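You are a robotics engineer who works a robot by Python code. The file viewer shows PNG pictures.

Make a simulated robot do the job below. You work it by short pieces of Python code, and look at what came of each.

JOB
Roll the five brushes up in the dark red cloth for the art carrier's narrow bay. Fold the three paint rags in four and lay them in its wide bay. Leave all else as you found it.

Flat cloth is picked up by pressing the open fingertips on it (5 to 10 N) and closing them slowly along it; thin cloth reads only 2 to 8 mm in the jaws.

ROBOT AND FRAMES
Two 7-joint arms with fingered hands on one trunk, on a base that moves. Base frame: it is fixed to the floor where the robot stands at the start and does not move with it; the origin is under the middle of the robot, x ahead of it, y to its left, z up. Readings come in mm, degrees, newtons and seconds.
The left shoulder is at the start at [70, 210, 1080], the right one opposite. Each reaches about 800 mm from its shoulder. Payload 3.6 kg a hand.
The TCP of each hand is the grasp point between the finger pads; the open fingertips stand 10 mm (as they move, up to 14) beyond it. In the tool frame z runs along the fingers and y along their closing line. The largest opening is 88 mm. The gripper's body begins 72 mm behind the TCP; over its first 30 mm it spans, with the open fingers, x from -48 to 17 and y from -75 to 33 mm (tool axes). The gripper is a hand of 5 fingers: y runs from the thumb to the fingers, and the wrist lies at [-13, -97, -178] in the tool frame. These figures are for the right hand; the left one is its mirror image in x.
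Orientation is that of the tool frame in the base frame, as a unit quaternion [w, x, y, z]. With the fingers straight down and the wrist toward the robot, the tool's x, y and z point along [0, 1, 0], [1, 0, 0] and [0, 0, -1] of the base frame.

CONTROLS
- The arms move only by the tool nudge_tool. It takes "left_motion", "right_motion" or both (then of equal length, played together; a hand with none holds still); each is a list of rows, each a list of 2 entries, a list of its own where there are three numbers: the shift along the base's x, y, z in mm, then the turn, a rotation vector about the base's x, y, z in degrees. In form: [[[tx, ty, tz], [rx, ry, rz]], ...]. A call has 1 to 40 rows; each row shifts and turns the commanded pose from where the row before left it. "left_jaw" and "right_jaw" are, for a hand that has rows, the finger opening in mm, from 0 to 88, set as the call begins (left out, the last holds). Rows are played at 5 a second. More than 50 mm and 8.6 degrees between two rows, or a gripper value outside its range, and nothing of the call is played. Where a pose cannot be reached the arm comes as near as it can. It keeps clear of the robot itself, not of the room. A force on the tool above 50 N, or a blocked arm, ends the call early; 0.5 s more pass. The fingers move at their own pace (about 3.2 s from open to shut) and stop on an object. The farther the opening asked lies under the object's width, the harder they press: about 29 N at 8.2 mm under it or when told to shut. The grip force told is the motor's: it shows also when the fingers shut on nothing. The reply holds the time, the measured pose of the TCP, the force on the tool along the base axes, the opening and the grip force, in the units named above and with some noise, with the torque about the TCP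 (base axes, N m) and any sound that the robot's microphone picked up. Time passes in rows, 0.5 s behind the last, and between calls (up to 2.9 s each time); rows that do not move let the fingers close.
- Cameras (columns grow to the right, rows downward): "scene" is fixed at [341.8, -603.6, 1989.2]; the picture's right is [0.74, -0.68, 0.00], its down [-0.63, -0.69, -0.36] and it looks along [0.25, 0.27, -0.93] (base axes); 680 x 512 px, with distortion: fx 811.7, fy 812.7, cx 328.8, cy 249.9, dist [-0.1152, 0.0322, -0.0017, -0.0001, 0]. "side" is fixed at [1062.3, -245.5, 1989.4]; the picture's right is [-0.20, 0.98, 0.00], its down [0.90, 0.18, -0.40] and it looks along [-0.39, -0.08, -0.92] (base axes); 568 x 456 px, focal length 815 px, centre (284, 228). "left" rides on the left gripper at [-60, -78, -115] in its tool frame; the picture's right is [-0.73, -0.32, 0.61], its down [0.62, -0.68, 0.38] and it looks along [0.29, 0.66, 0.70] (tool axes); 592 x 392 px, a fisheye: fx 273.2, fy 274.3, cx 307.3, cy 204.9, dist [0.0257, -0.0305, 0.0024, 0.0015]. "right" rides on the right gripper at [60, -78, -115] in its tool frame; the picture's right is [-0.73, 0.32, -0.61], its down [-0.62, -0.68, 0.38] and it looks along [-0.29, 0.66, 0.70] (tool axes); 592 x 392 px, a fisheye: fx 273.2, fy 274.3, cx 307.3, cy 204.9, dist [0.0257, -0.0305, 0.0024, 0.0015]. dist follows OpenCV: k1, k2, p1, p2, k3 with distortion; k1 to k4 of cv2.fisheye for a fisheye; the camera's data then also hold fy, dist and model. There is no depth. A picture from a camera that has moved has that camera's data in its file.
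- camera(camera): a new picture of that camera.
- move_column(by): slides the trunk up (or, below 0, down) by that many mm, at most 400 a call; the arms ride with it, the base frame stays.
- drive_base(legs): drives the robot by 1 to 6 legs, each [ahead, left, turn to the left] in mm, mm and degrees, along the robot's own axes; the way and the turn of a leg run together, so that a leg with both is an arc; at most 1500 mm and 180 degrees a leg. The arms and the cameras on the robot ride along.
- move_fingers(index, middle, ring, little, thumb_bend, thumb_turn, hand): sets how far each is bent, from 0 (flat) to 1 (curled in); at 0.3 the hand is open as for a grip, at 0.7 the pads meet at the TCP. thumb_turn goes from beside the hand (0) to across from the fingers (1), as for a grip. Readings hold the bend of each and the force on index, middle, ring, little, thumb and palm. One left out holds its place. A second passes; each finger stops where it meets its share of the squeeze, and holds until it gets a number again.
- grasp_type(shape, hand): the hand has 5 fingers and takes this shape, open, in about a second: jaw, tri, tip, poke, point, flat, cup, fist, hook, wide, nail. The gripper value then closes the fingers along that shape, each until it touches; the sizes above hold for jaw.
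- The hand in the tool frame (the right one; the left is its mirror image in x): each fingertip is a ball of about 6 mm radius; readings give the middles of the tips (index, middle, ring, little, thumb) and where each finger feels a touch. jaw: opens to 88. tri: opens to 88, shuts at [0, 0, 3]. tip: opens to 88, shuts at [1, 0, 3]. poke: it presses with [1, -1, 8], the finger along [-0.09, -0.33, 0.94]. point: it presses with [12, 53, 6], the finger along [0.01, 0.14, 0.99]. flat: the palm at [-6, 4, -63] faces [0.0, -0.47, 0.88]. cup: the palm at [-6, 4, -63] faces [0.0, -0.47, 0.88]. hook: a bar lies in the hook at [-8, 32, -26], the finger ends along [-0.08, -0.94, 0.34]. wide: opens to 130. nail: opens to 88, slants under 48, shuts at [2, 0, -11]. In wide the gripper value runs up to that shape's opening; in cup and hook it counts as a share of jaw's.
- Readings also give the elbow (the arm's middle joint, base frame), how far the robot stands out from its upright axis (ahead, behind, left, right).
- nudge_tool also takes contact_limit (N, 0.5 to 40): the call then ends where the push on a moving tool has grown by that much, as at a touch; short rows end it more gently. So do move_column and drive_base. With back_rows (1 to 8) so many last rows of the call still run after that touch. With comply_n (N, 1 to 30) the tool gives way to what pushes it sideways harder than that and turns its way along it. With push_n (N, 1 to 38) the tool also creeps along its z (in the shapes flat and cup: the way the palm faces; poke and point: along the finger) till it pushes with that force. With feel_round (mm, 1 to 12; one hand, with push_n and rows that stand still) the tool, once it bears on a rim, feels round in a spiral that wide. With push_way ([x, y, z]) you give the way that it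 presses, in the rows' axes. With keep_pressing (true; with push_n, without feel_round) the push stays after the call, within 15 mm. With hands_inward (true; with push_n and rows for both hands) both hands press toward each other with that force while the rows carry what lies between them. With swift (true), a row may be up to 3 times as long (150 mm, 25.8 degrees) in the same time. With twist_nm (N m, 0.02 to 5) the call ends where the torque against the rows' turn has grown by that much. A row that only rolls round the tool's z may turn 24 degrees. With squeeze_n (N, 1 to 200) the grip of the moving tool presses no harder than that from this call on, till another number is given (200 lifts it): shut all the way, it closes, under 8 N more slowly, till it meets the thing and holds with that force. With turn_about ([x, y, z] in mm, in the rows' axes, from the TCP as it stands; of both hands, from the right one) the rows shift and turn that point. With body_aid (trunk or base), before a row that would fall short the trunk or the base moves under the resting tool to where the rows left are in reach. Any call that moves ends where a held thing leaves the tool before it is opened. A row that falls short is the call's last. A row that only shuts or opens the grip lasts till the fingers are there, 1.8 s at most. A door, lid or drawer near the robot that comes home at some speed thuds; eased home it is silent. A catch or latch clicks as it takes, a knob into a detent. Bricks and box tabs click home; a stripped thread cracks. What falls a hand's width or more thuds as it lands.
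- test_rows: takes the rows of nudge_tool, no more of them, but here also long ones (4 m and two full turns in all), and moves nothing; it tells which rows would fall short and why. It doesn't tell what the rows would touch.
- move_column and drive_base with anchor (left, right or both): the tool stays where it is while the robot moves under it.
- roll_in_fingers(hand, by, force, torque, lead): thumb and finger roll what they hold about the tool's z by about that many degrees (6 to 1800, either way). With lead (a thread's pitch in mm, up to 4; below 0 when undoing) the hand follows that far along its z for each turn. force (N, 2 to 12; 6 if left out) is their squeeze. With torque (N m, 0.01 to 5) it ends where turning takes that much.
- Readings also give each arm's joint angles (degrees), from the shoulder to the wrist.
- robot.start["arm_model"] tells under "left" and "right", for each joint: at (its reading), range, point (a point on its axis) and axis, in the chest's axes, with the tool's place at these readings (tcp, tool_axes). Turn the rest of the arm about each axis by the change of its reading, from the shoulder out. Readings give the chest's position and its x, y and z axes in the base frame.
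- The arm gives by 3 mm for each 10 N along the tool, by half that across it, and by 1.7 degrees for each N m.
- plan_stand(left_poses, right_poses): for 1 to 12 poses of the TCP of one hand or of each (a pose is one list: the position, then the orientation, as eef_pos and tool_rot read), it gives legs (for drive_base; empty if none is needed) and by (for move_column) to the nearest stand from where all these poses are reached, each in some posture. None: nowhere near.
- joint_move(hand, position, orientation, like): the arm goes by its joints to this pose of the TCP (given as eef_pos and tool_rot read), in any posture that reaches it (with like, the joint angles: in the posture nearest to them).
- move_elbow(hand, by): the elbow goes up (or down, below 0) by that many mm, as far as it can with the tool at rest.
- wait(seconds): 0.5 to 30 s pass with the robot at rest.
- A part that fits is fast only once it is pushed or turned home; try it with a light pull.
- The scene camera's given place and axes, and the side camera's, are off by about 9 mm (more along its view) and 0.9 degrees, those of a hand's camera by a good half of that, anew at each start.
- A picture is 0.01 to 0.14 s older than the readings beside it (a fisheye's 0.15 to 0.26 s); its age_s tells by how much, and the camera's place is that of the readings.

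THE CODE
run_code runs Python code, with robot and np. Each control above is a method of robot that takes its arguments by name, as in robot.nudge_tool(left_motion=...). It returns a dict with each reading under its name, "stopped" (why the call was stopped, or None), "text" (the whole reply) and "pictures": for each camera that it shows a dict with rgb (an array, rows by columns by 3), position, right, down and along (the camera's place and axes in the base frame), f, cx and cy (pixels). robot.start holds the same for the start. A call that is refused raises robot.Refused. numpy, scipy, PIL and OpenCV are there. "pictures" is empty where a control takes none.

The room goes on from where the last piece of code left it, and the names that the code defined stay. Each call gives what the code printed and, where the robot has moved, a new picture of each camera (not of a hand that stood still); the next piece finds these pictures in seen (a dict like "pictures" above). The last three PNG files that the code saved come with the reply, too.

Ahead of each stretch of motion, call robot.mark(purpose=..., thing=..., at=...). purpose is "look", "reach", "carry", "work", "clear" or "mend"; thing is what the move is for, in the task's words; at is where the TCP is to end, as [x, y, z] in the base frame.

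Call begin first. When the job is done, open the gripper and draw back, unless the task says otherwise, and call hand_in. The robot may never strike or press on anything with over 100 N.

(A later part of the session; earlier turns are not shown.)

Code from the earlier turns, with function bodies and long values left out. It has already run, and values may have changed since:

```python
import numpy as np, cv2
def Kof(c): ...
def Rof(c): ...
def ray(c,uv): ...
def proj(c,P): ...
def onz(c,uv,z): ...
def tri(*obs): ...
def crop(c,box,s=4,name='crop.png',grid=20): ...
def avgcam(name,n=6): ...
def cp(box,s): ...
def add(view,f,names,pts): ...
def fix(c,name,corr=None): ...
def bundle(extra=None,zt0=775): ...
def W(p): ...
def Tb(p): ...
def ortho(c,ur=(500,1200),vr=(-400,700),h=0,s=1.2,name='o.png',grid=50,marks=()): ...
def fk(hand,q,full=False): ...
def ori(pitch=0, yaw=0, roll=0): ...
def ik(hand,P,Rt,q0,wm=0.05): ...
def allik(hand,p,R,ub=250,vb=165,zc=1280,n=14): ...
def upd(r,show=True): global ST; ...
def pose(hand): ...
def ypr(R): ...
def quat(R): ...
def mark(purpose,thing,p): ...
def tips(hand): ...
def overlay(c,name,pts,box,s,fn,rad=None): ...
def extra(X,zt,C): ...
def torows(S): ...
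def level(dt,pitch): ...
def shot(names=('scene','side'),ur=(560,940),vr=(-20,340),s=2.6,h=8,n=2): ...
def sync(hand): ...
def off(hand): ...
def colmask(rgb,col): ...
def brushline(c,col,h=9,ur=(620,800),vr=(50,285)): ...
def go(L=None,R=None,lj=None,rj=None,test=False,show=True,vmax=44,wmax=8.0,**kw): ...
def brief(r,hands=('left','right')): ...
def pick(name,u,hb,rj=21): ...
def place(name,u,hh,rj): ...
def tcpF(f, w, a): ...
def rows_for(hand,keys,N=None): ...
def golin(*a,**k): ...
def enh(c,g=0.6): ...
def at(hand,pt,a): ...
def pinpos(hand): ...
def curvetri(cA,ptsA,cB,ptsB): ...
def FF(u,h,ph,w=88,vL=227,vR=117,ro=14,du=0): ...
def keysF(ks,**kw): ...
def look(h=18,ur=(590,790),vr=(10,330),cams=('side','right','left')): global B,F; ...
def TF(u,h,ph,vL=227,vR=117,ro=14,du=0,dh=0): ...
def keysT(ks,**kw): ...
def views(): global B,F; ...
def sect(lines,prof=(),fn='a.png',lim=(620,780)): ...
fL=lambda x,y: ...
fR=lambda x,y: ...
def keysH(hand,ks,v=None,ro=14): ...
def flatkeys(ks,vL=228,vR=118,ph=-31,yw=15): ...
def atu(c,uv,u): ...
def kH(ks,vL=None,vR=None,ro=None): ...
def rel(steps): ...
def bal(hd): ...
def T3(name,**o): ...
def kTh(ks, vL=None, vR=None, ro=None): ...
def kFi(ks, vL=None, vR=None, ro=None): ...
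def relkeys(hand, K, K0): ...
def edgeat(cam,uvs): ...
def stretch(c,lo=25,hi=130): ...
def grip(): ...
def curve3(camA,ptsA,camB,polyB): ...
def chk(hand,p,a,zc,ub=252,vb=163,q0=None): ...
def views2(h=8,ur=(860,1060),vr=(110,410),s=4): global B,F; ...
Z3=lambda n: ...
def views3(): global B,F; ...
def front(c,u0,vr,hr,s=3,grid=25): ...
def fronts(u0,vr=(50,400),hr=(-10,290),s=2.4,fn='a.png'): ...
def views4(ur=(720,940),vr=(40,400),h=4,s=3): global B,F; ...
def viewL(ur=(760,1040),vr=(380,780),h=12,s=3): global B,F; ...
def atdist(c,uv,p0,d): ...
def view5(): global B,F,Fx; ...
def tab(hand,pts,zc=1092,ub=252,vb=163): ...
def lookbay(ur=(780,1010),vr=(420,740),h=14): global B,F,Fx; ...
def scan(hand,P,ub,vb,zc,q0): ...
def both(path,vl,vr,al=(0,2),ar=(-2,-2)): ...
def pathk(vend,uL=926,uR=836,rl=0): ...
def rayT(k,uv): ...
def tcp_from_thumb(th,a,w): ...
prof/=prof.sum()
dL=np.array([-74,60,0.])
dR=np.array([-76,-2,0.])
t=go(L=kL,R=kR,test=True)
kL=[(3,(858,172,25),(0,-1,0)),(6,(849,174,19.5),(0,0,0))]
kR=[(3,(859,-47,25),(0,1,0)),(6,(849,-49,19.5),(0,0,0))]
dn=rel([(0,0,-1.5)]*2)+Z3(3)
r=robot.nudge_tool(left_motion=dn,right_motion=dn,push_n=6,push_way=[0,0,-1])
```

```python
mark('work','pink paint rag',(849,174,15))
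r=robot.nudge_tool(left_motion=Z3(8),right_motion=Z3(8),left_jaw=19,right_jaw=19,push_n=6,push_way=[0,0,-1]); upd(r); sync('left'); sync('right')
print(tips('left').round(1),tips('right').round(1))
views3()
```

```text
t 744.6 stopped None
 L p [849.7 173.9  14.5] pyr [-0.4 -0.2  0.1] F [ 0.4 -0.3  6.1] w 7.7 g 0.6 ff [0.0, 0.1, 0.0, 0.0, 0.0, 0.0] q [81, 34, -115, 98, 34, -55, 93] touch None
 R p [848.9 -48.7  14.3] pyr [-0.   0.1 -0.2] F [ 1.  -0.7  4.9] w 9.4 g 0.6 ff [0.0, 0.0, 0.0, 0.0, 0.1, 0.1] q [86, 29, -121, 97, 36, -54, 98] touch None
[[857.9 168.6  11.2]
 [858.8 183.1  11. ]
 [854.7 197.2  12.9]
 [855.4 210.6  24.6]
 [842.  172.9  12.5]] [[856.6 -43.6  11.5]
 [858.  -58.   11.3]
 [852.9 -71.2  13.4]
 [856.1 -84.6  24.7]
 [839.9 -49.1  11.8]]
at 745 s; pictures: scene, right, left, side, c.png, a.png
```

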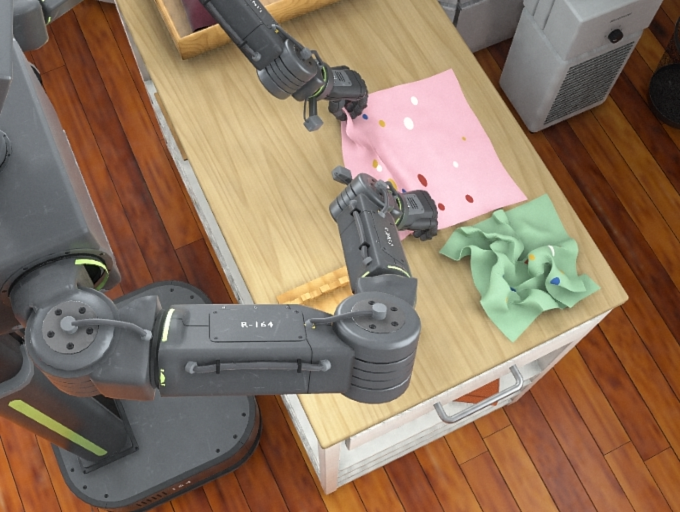

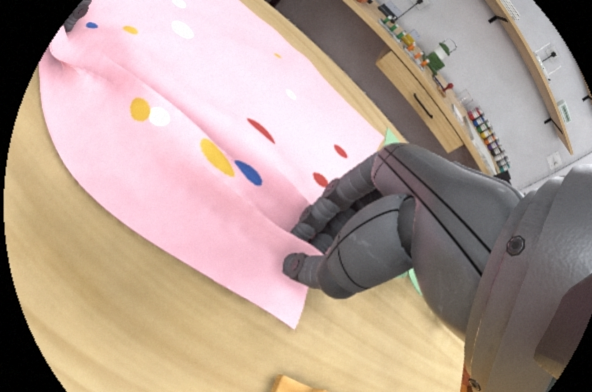

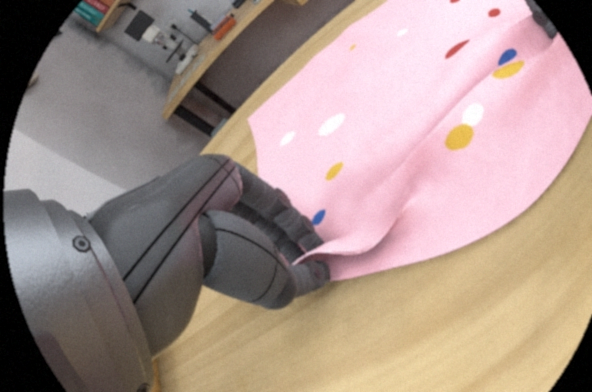

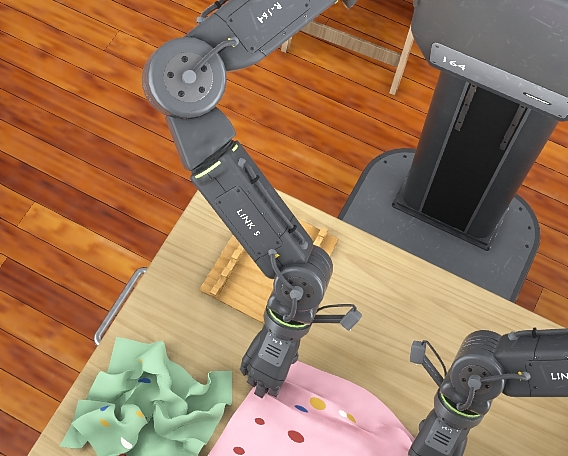

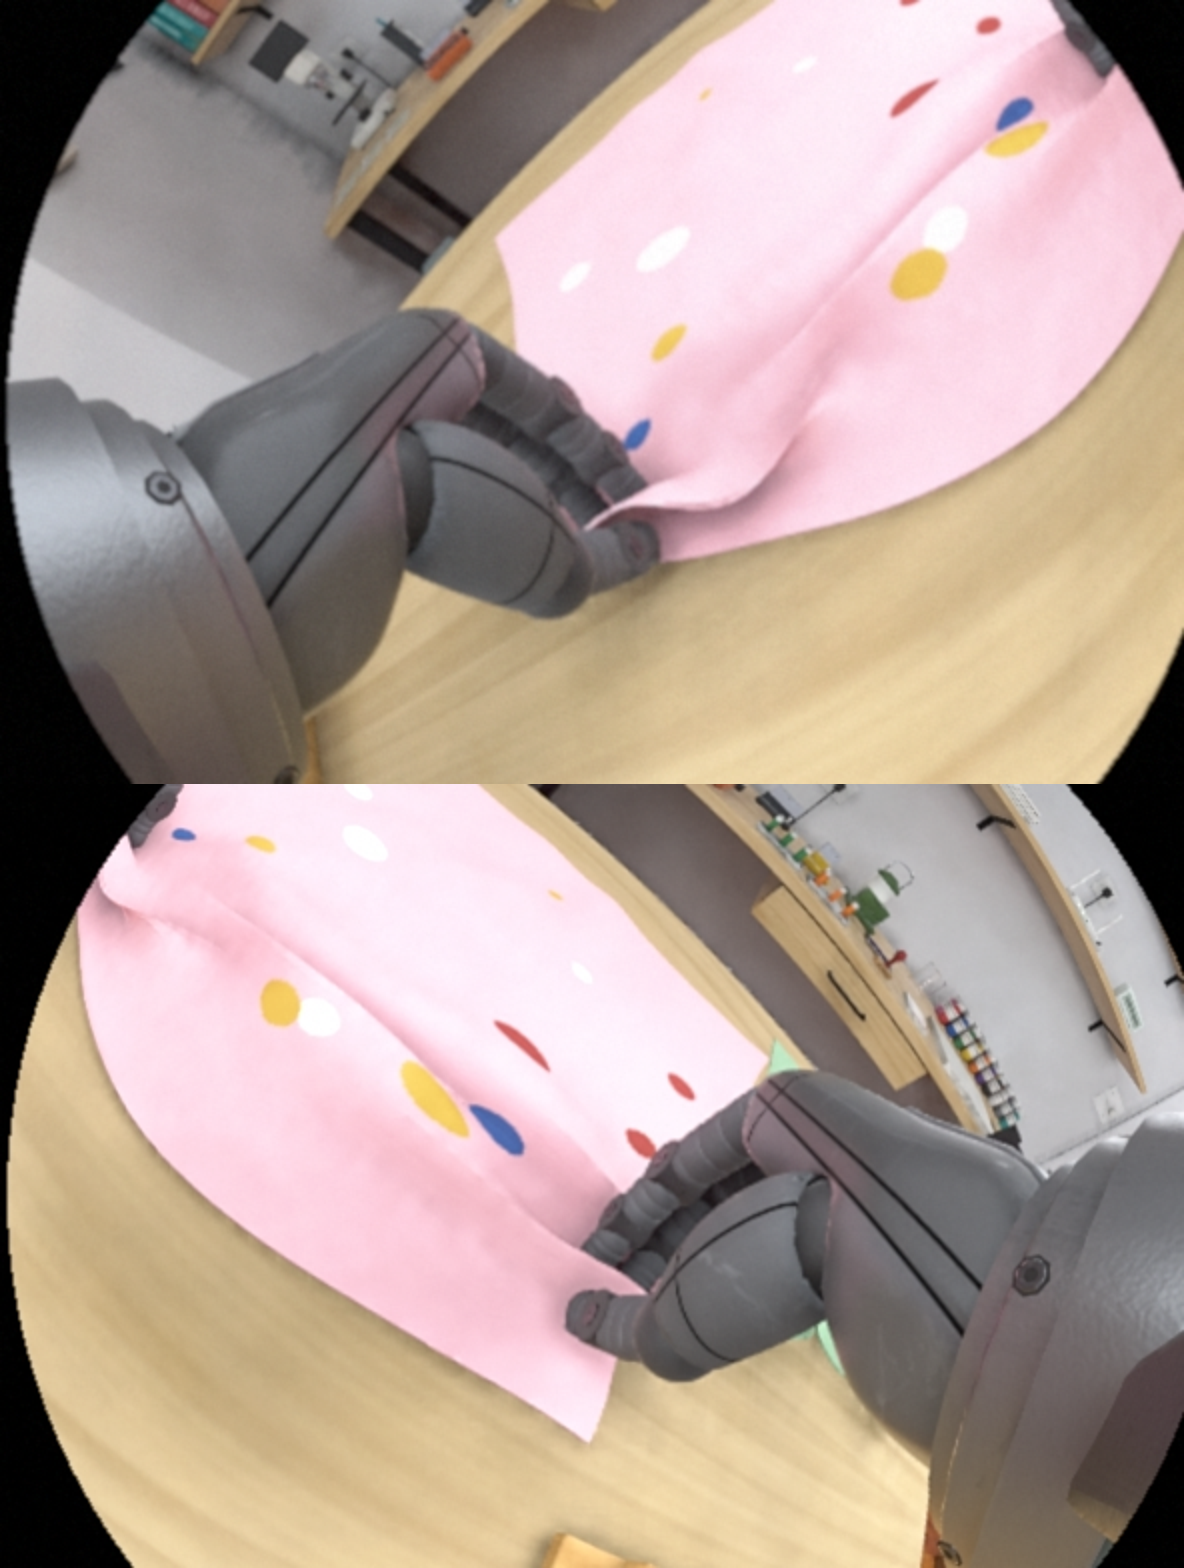

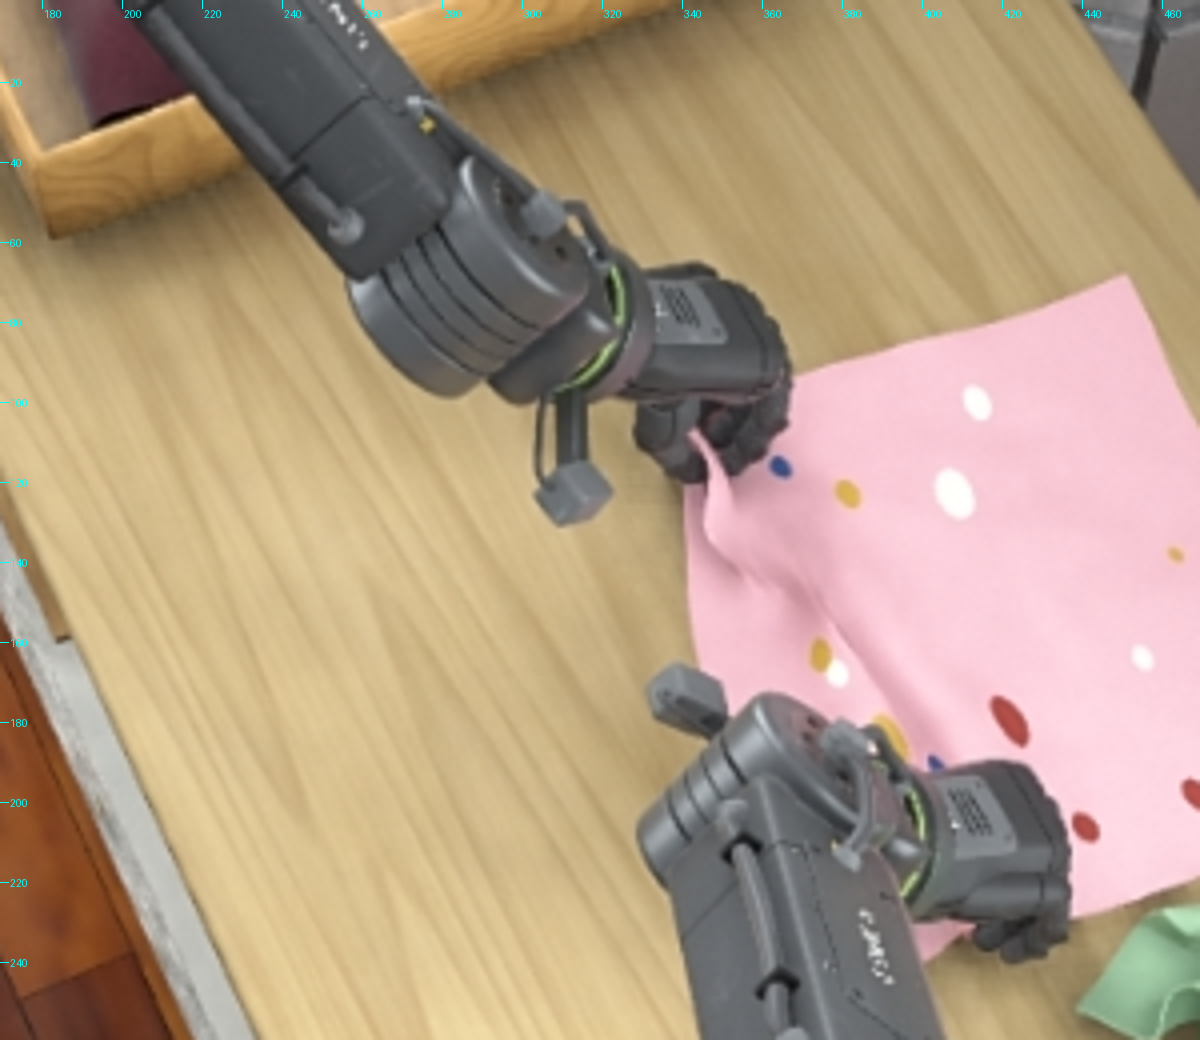

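```python
views4((790,1000),(-120,240),3,3)
crop(enh(avgcam('right',8),1.0),(220,170,380,340),7,'c.png',10)
```

```text
at 745 s; pictures: b.png, a.png, c.png
```

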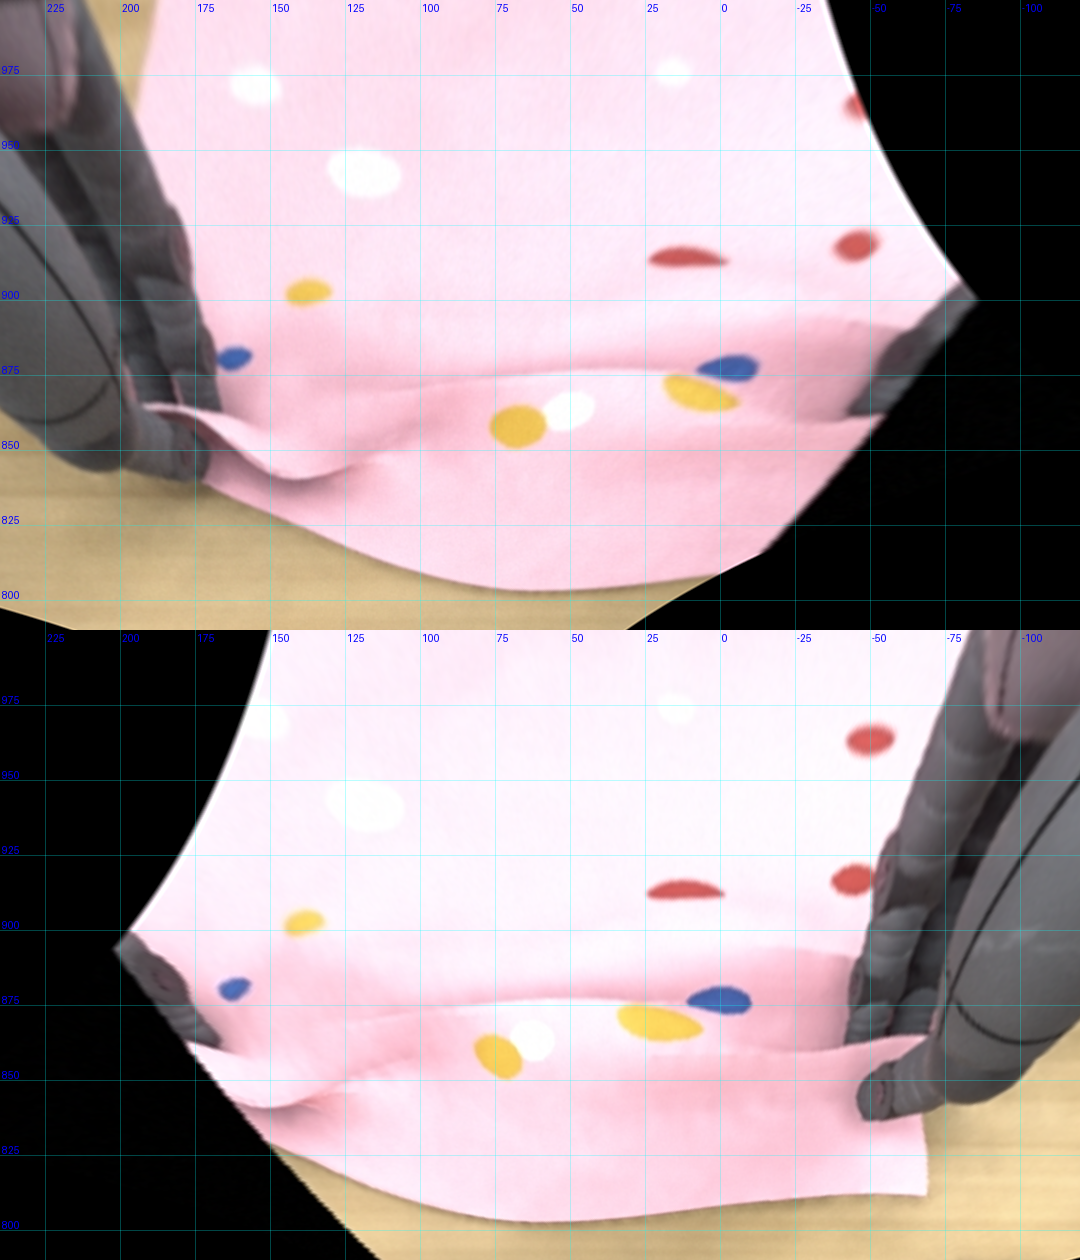

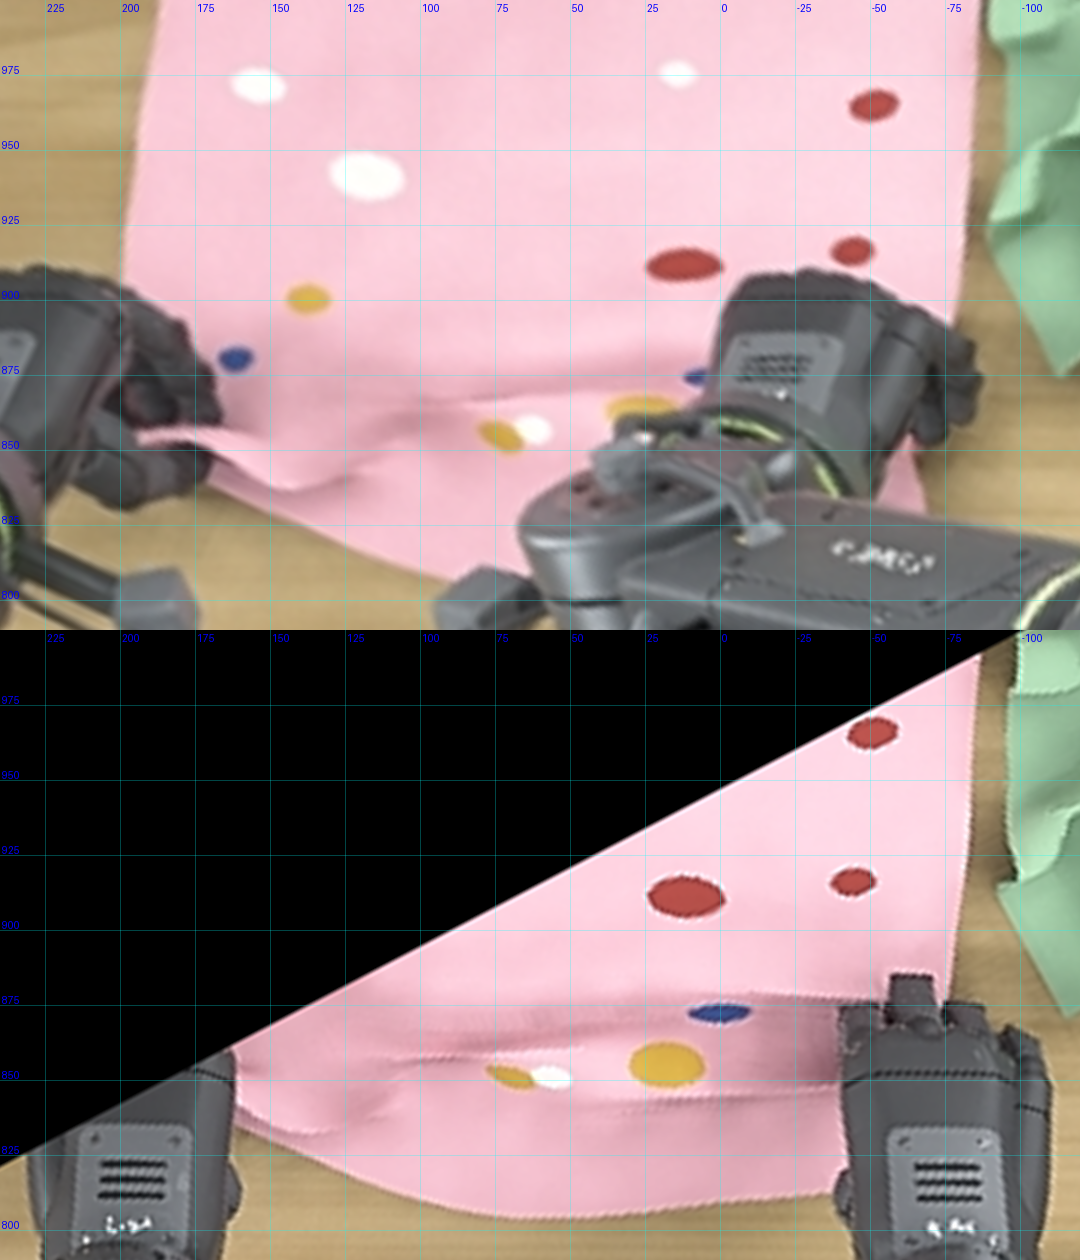

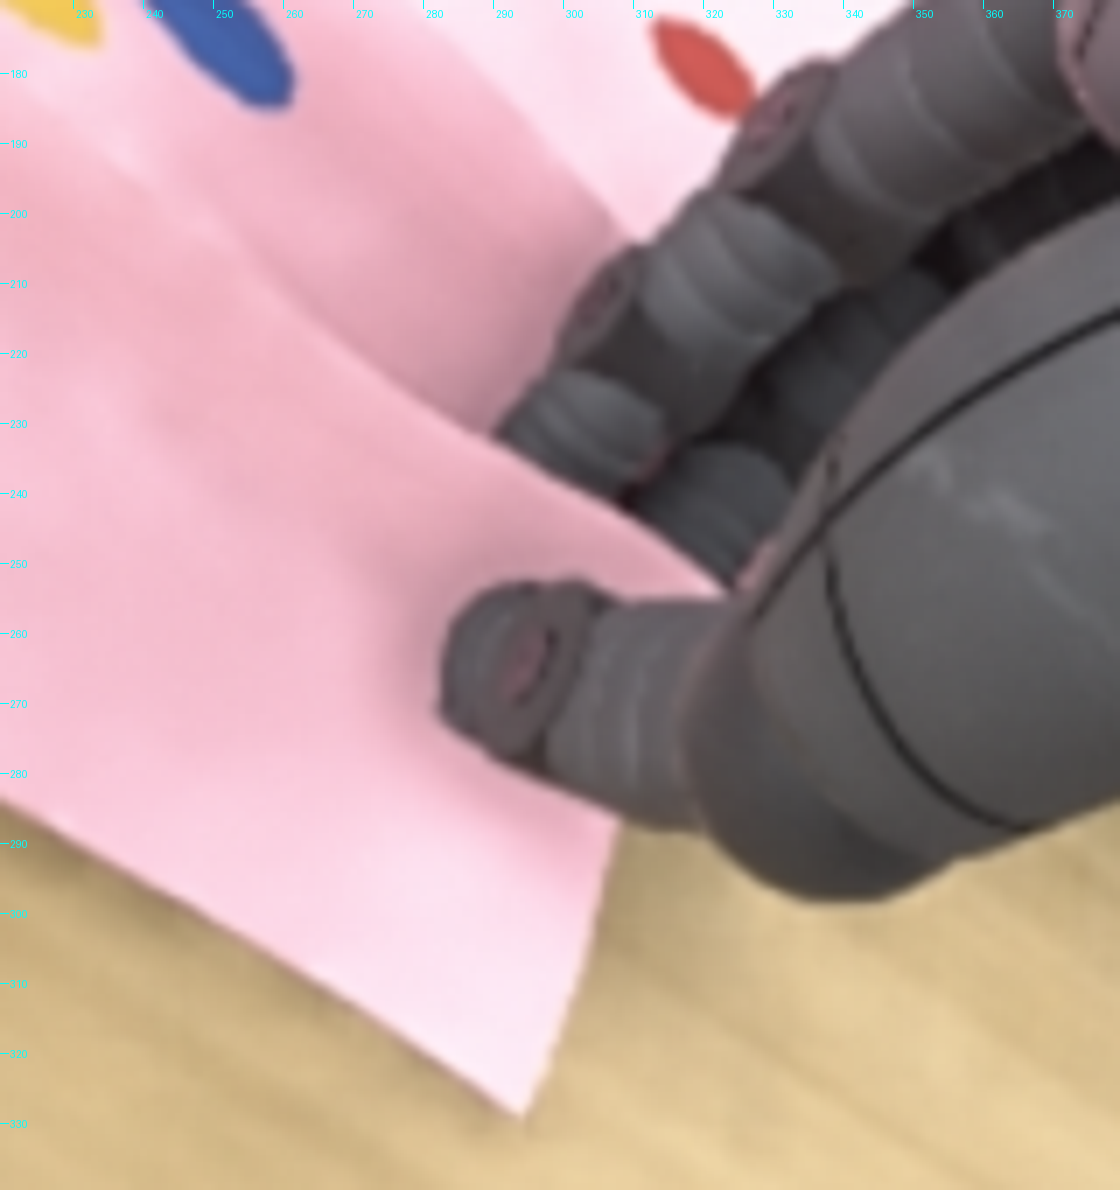

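```python
mark('mend','pink paint rag',(849,-49,26))
r=robot.nudge_tool(left_motion=rel([(0,0,1.4)])+Z3(7),right_motion=rel([(0,0,6),(0,0,6),(0,0,2)])+Z3(5),left_jaw=0,right_jaw=56); upd(r); sync('left'); sync('right')
print(tips('left').round(1),tips('right').round(1))
views4((770,980),(-120,240),3,3)
```

```text
t 746.2 stopped None
 L p [849.5 174.1  15.1] pyr [-0.5 -0.2  0.1] F [0.9 0.5 5.3] w 0.0 g 29.0 ff [0.1, 0.0, 0.1, 0.0, 0.0, 0.1] q [81, 34, -115, 98, 33, -55, 93] touch None
 R p [848.2 -48.6  24.9] pyr [ 0.1  0.1 -0.2] F [ 0.3 -1.  -1.1] w 56.4 g 0.1 ff [0.0, 0.1, 0.0, 0.0, 0.1, 0.0] q [87, 30, -121, 98, 37, -55, 97] touch None
[[856.9 167.6  11.4]
 [853.8 183.3  12.7]
 [848.8 197.5  15.5]
 [852.1 209.9  25.3]
 [844.5 173.5  13.8]] [[882.7 -43.6  22.1]
 [882.3 -57.3  22.1]
 [882.5 -70.7  24.9]
 [881.  -83.6  35.3]
 [812.9 -48.3  22.3]]
at 746 s; pictures: scene, right, left, side, c.png, b.png, a.png
```

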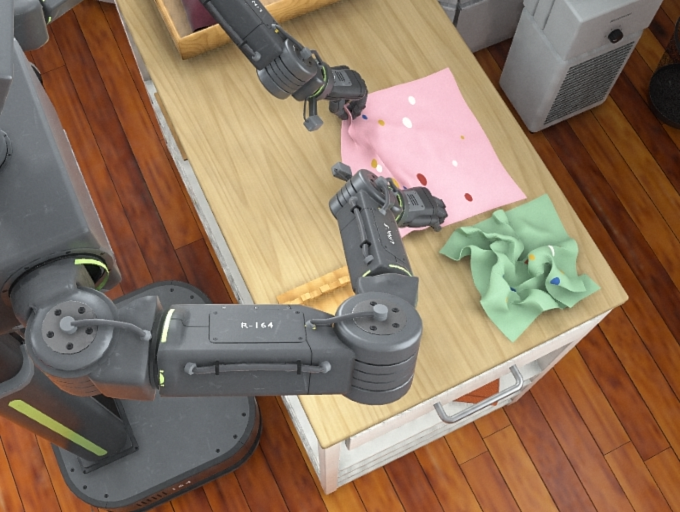

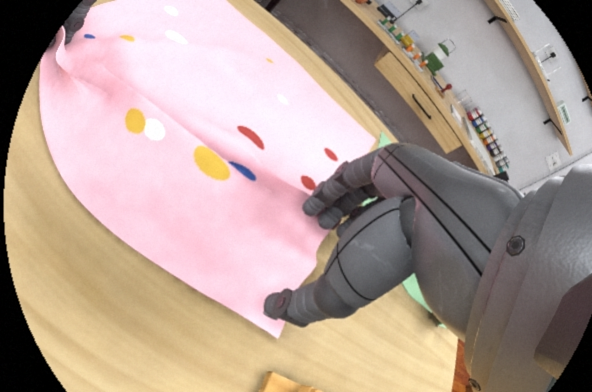

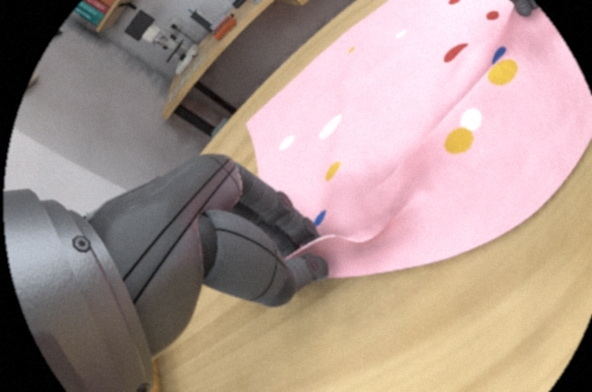

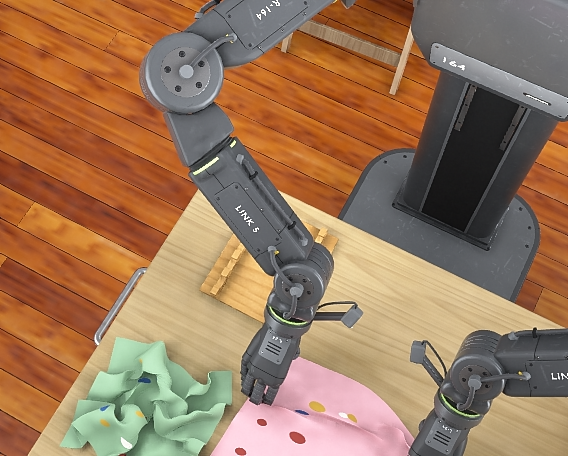

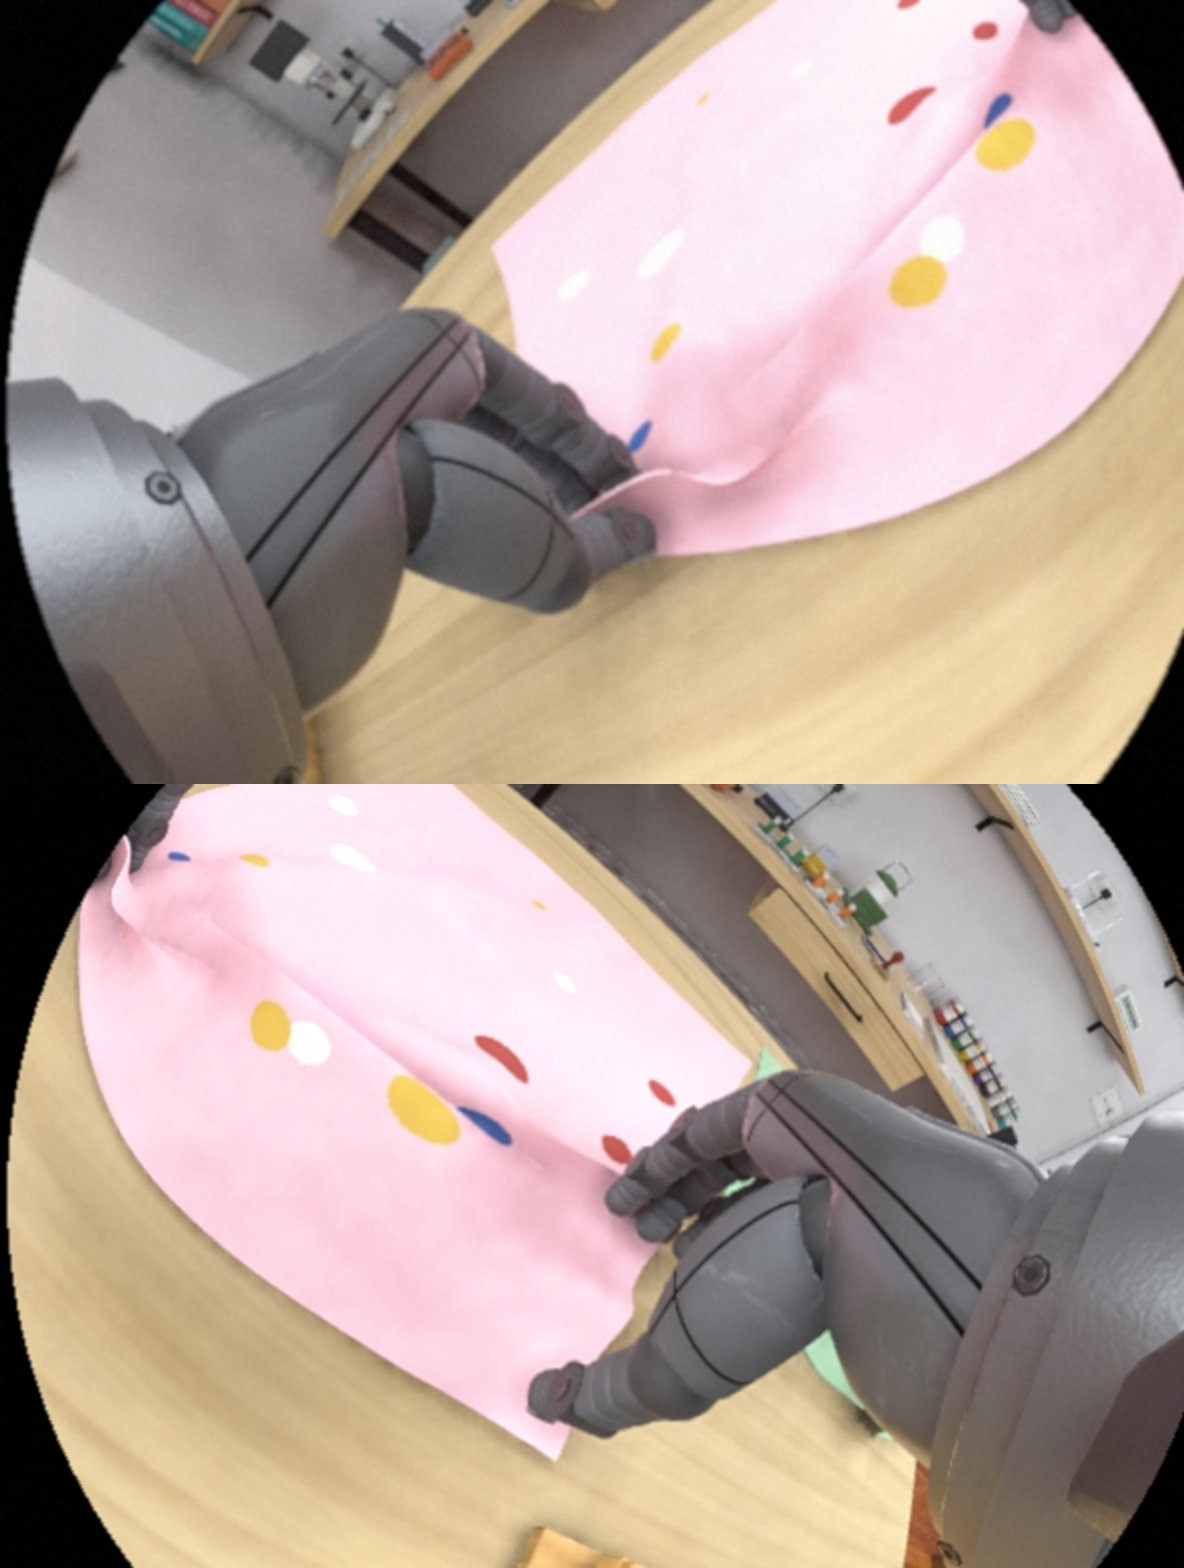

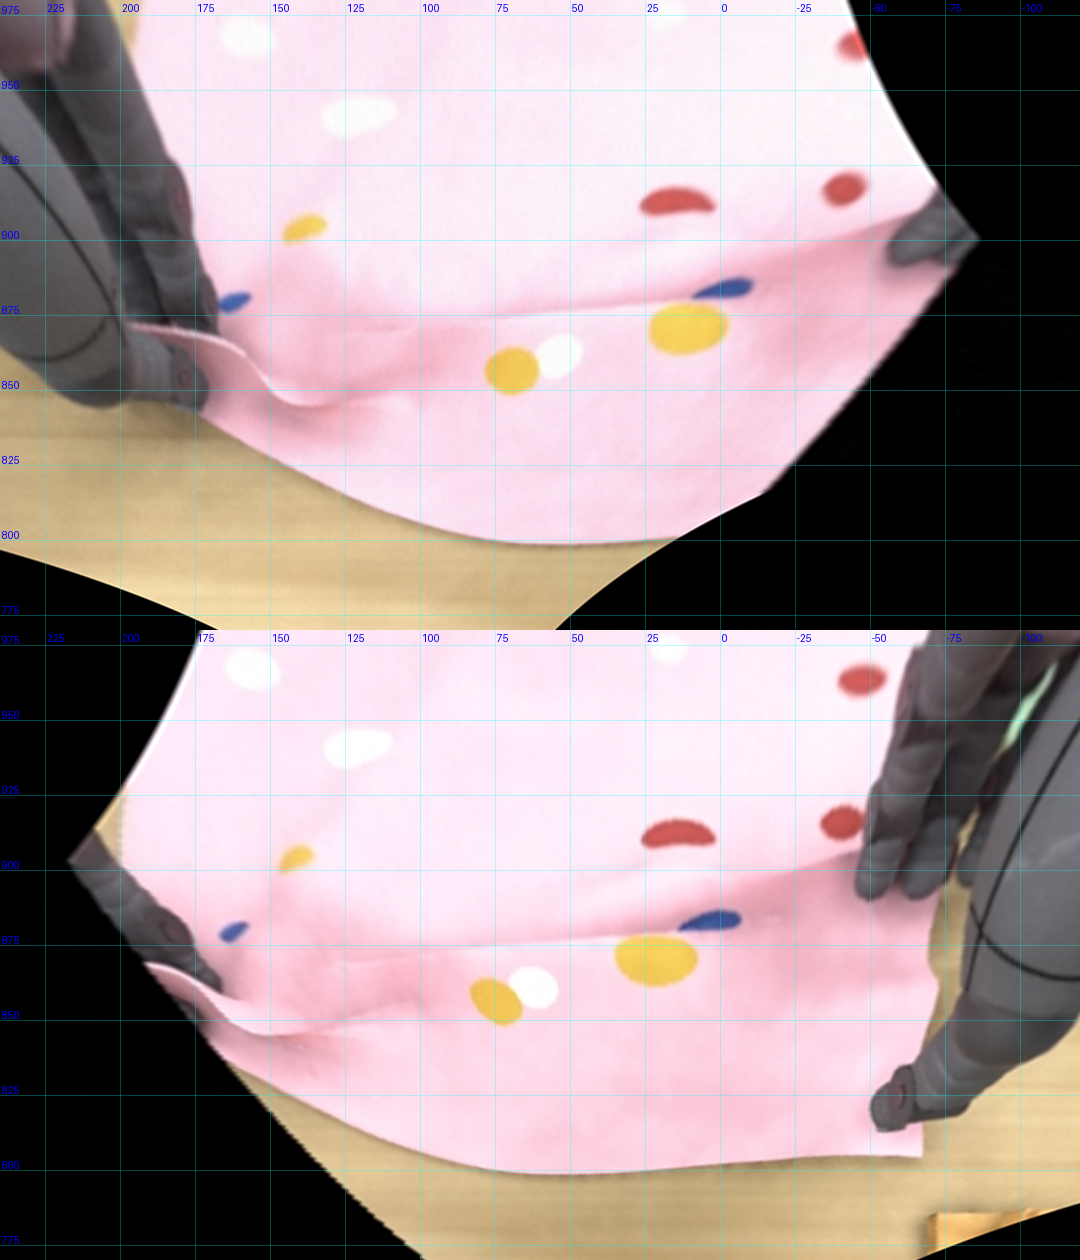

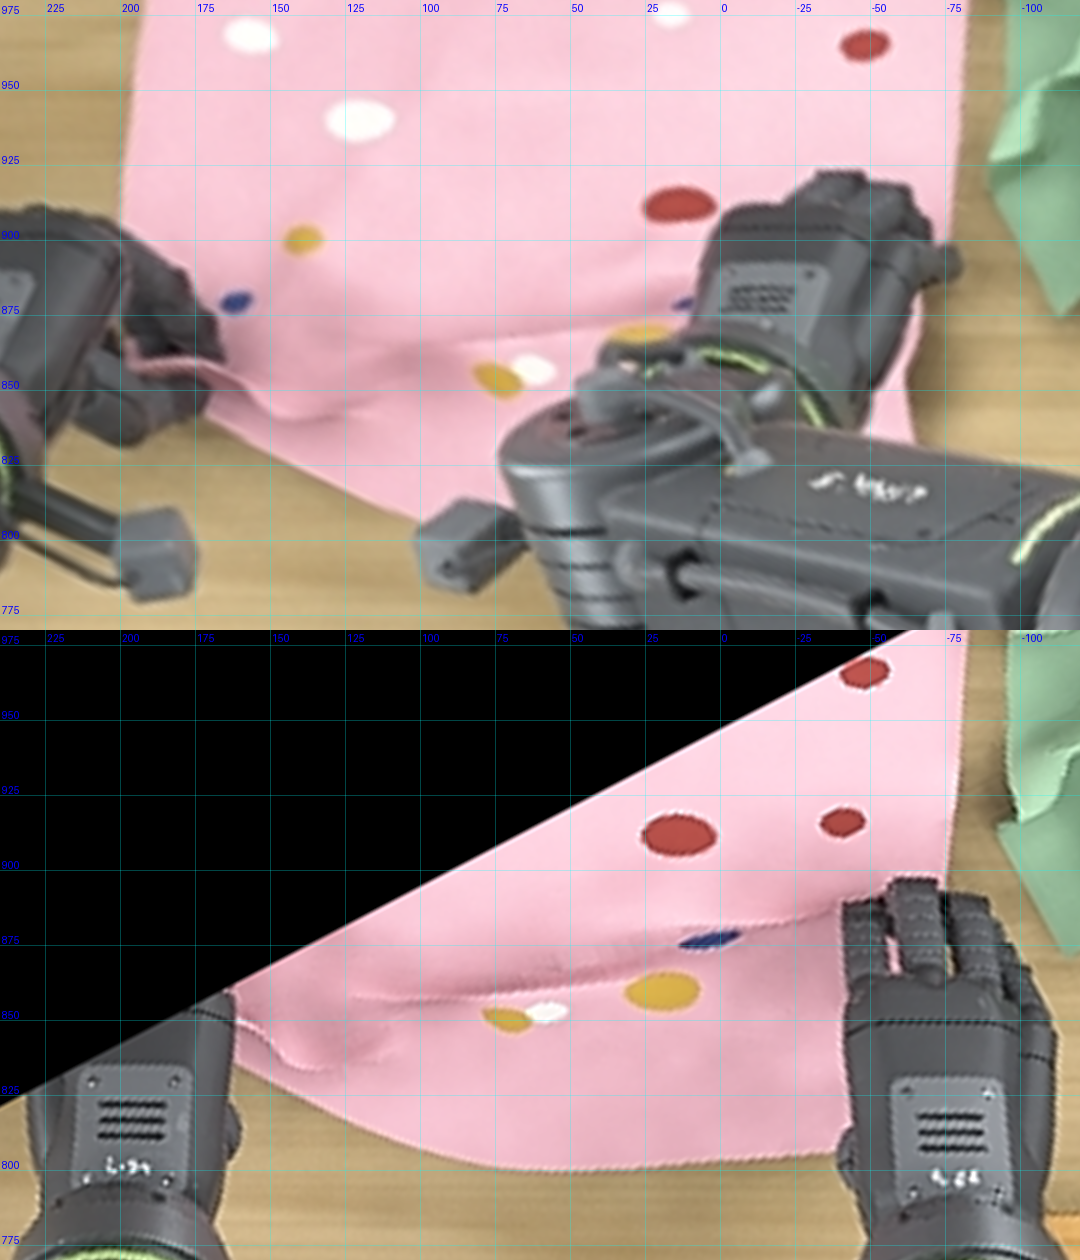

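```python
mark('work','pink paint rag',(842,-45,15))
r=go(R=[(3,(842,-45,19),(-1.5,0,0))],rj=52,show=False)
r=robot.nudge_tool(right_motion=rel([(0,0,-1.5)]*2)+Z3(3),push_n=7,push_way=[0,0,-1]); upd(r); sync('right')
print(tips('right').round(1))
r=robot.nudge_tool(right_motion=Z3(8),right_jaw=19,push_n=7,push_way=[0,0,-1]); upd(r); sync('right')
print(tips('right').round(1))
views4((770,980),(-120,240),3,3)
```

```text
t 748.9 stopped None
 L p [849.2 173.9  15.4] pyr [-0.5 -0.3  0.1] F [0.1 0.3 6.2] w 0.0 g 29.1 ff [0.0, 0.0, 0.0, 0.0, 0.1, 0.1] q [81, 34, -115, 98, 34, -55, 93] touch None
 R p [842.  -45.2  14.9] pyr [-1.1  0.1  0. ] F [ 0.9 -0.6  5.6] w 50.9 g 0.0 ff [0.1, 0.0, 0.0, 0.0, 0.0, 0.0] q [85, 29, -120, 99, 33, -56, 100] touch None
[[873.9 -39.9  12.1]
 [873.9 -53.6  12.3]
 [874.3 -68.6  15.7]
 [876.1 -81.5  25.8]
 [810.4 -45.   12.7]]
t 751.8 stopped None
 L p [849.  173.7  15.5] pyr [-0.5 -0.3  0.1] F [0.7 0.  5.4] w 0.0 g 29.1 ff [0.1, 0.0, 0.0, 0.0, 0.0, 0.0] q [81, 34, -115, 98, 34, -55, 92] touch None
 R p [842.8 -45.2  14.1] pyr [-1.6  0.1 -0. ] F [ 1.5 -1.4  8.8] w 8.2 g 0.3 ff [0.0, 0.0, 0.0, 0.0, 0.0, 0.0] q [84, 29, -120, 99, 32, -56, 100] touch None
[[848.  -39.8  10.8]
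 [851.  -54.8  11.5]
 [843.7 -68.7  13.8]
 [846.8 -81.3  23.4]
 [831.4 -45.1  12.4]]
at 752 s; pictures: scene, right, side, c.png, b.png, a.png
```

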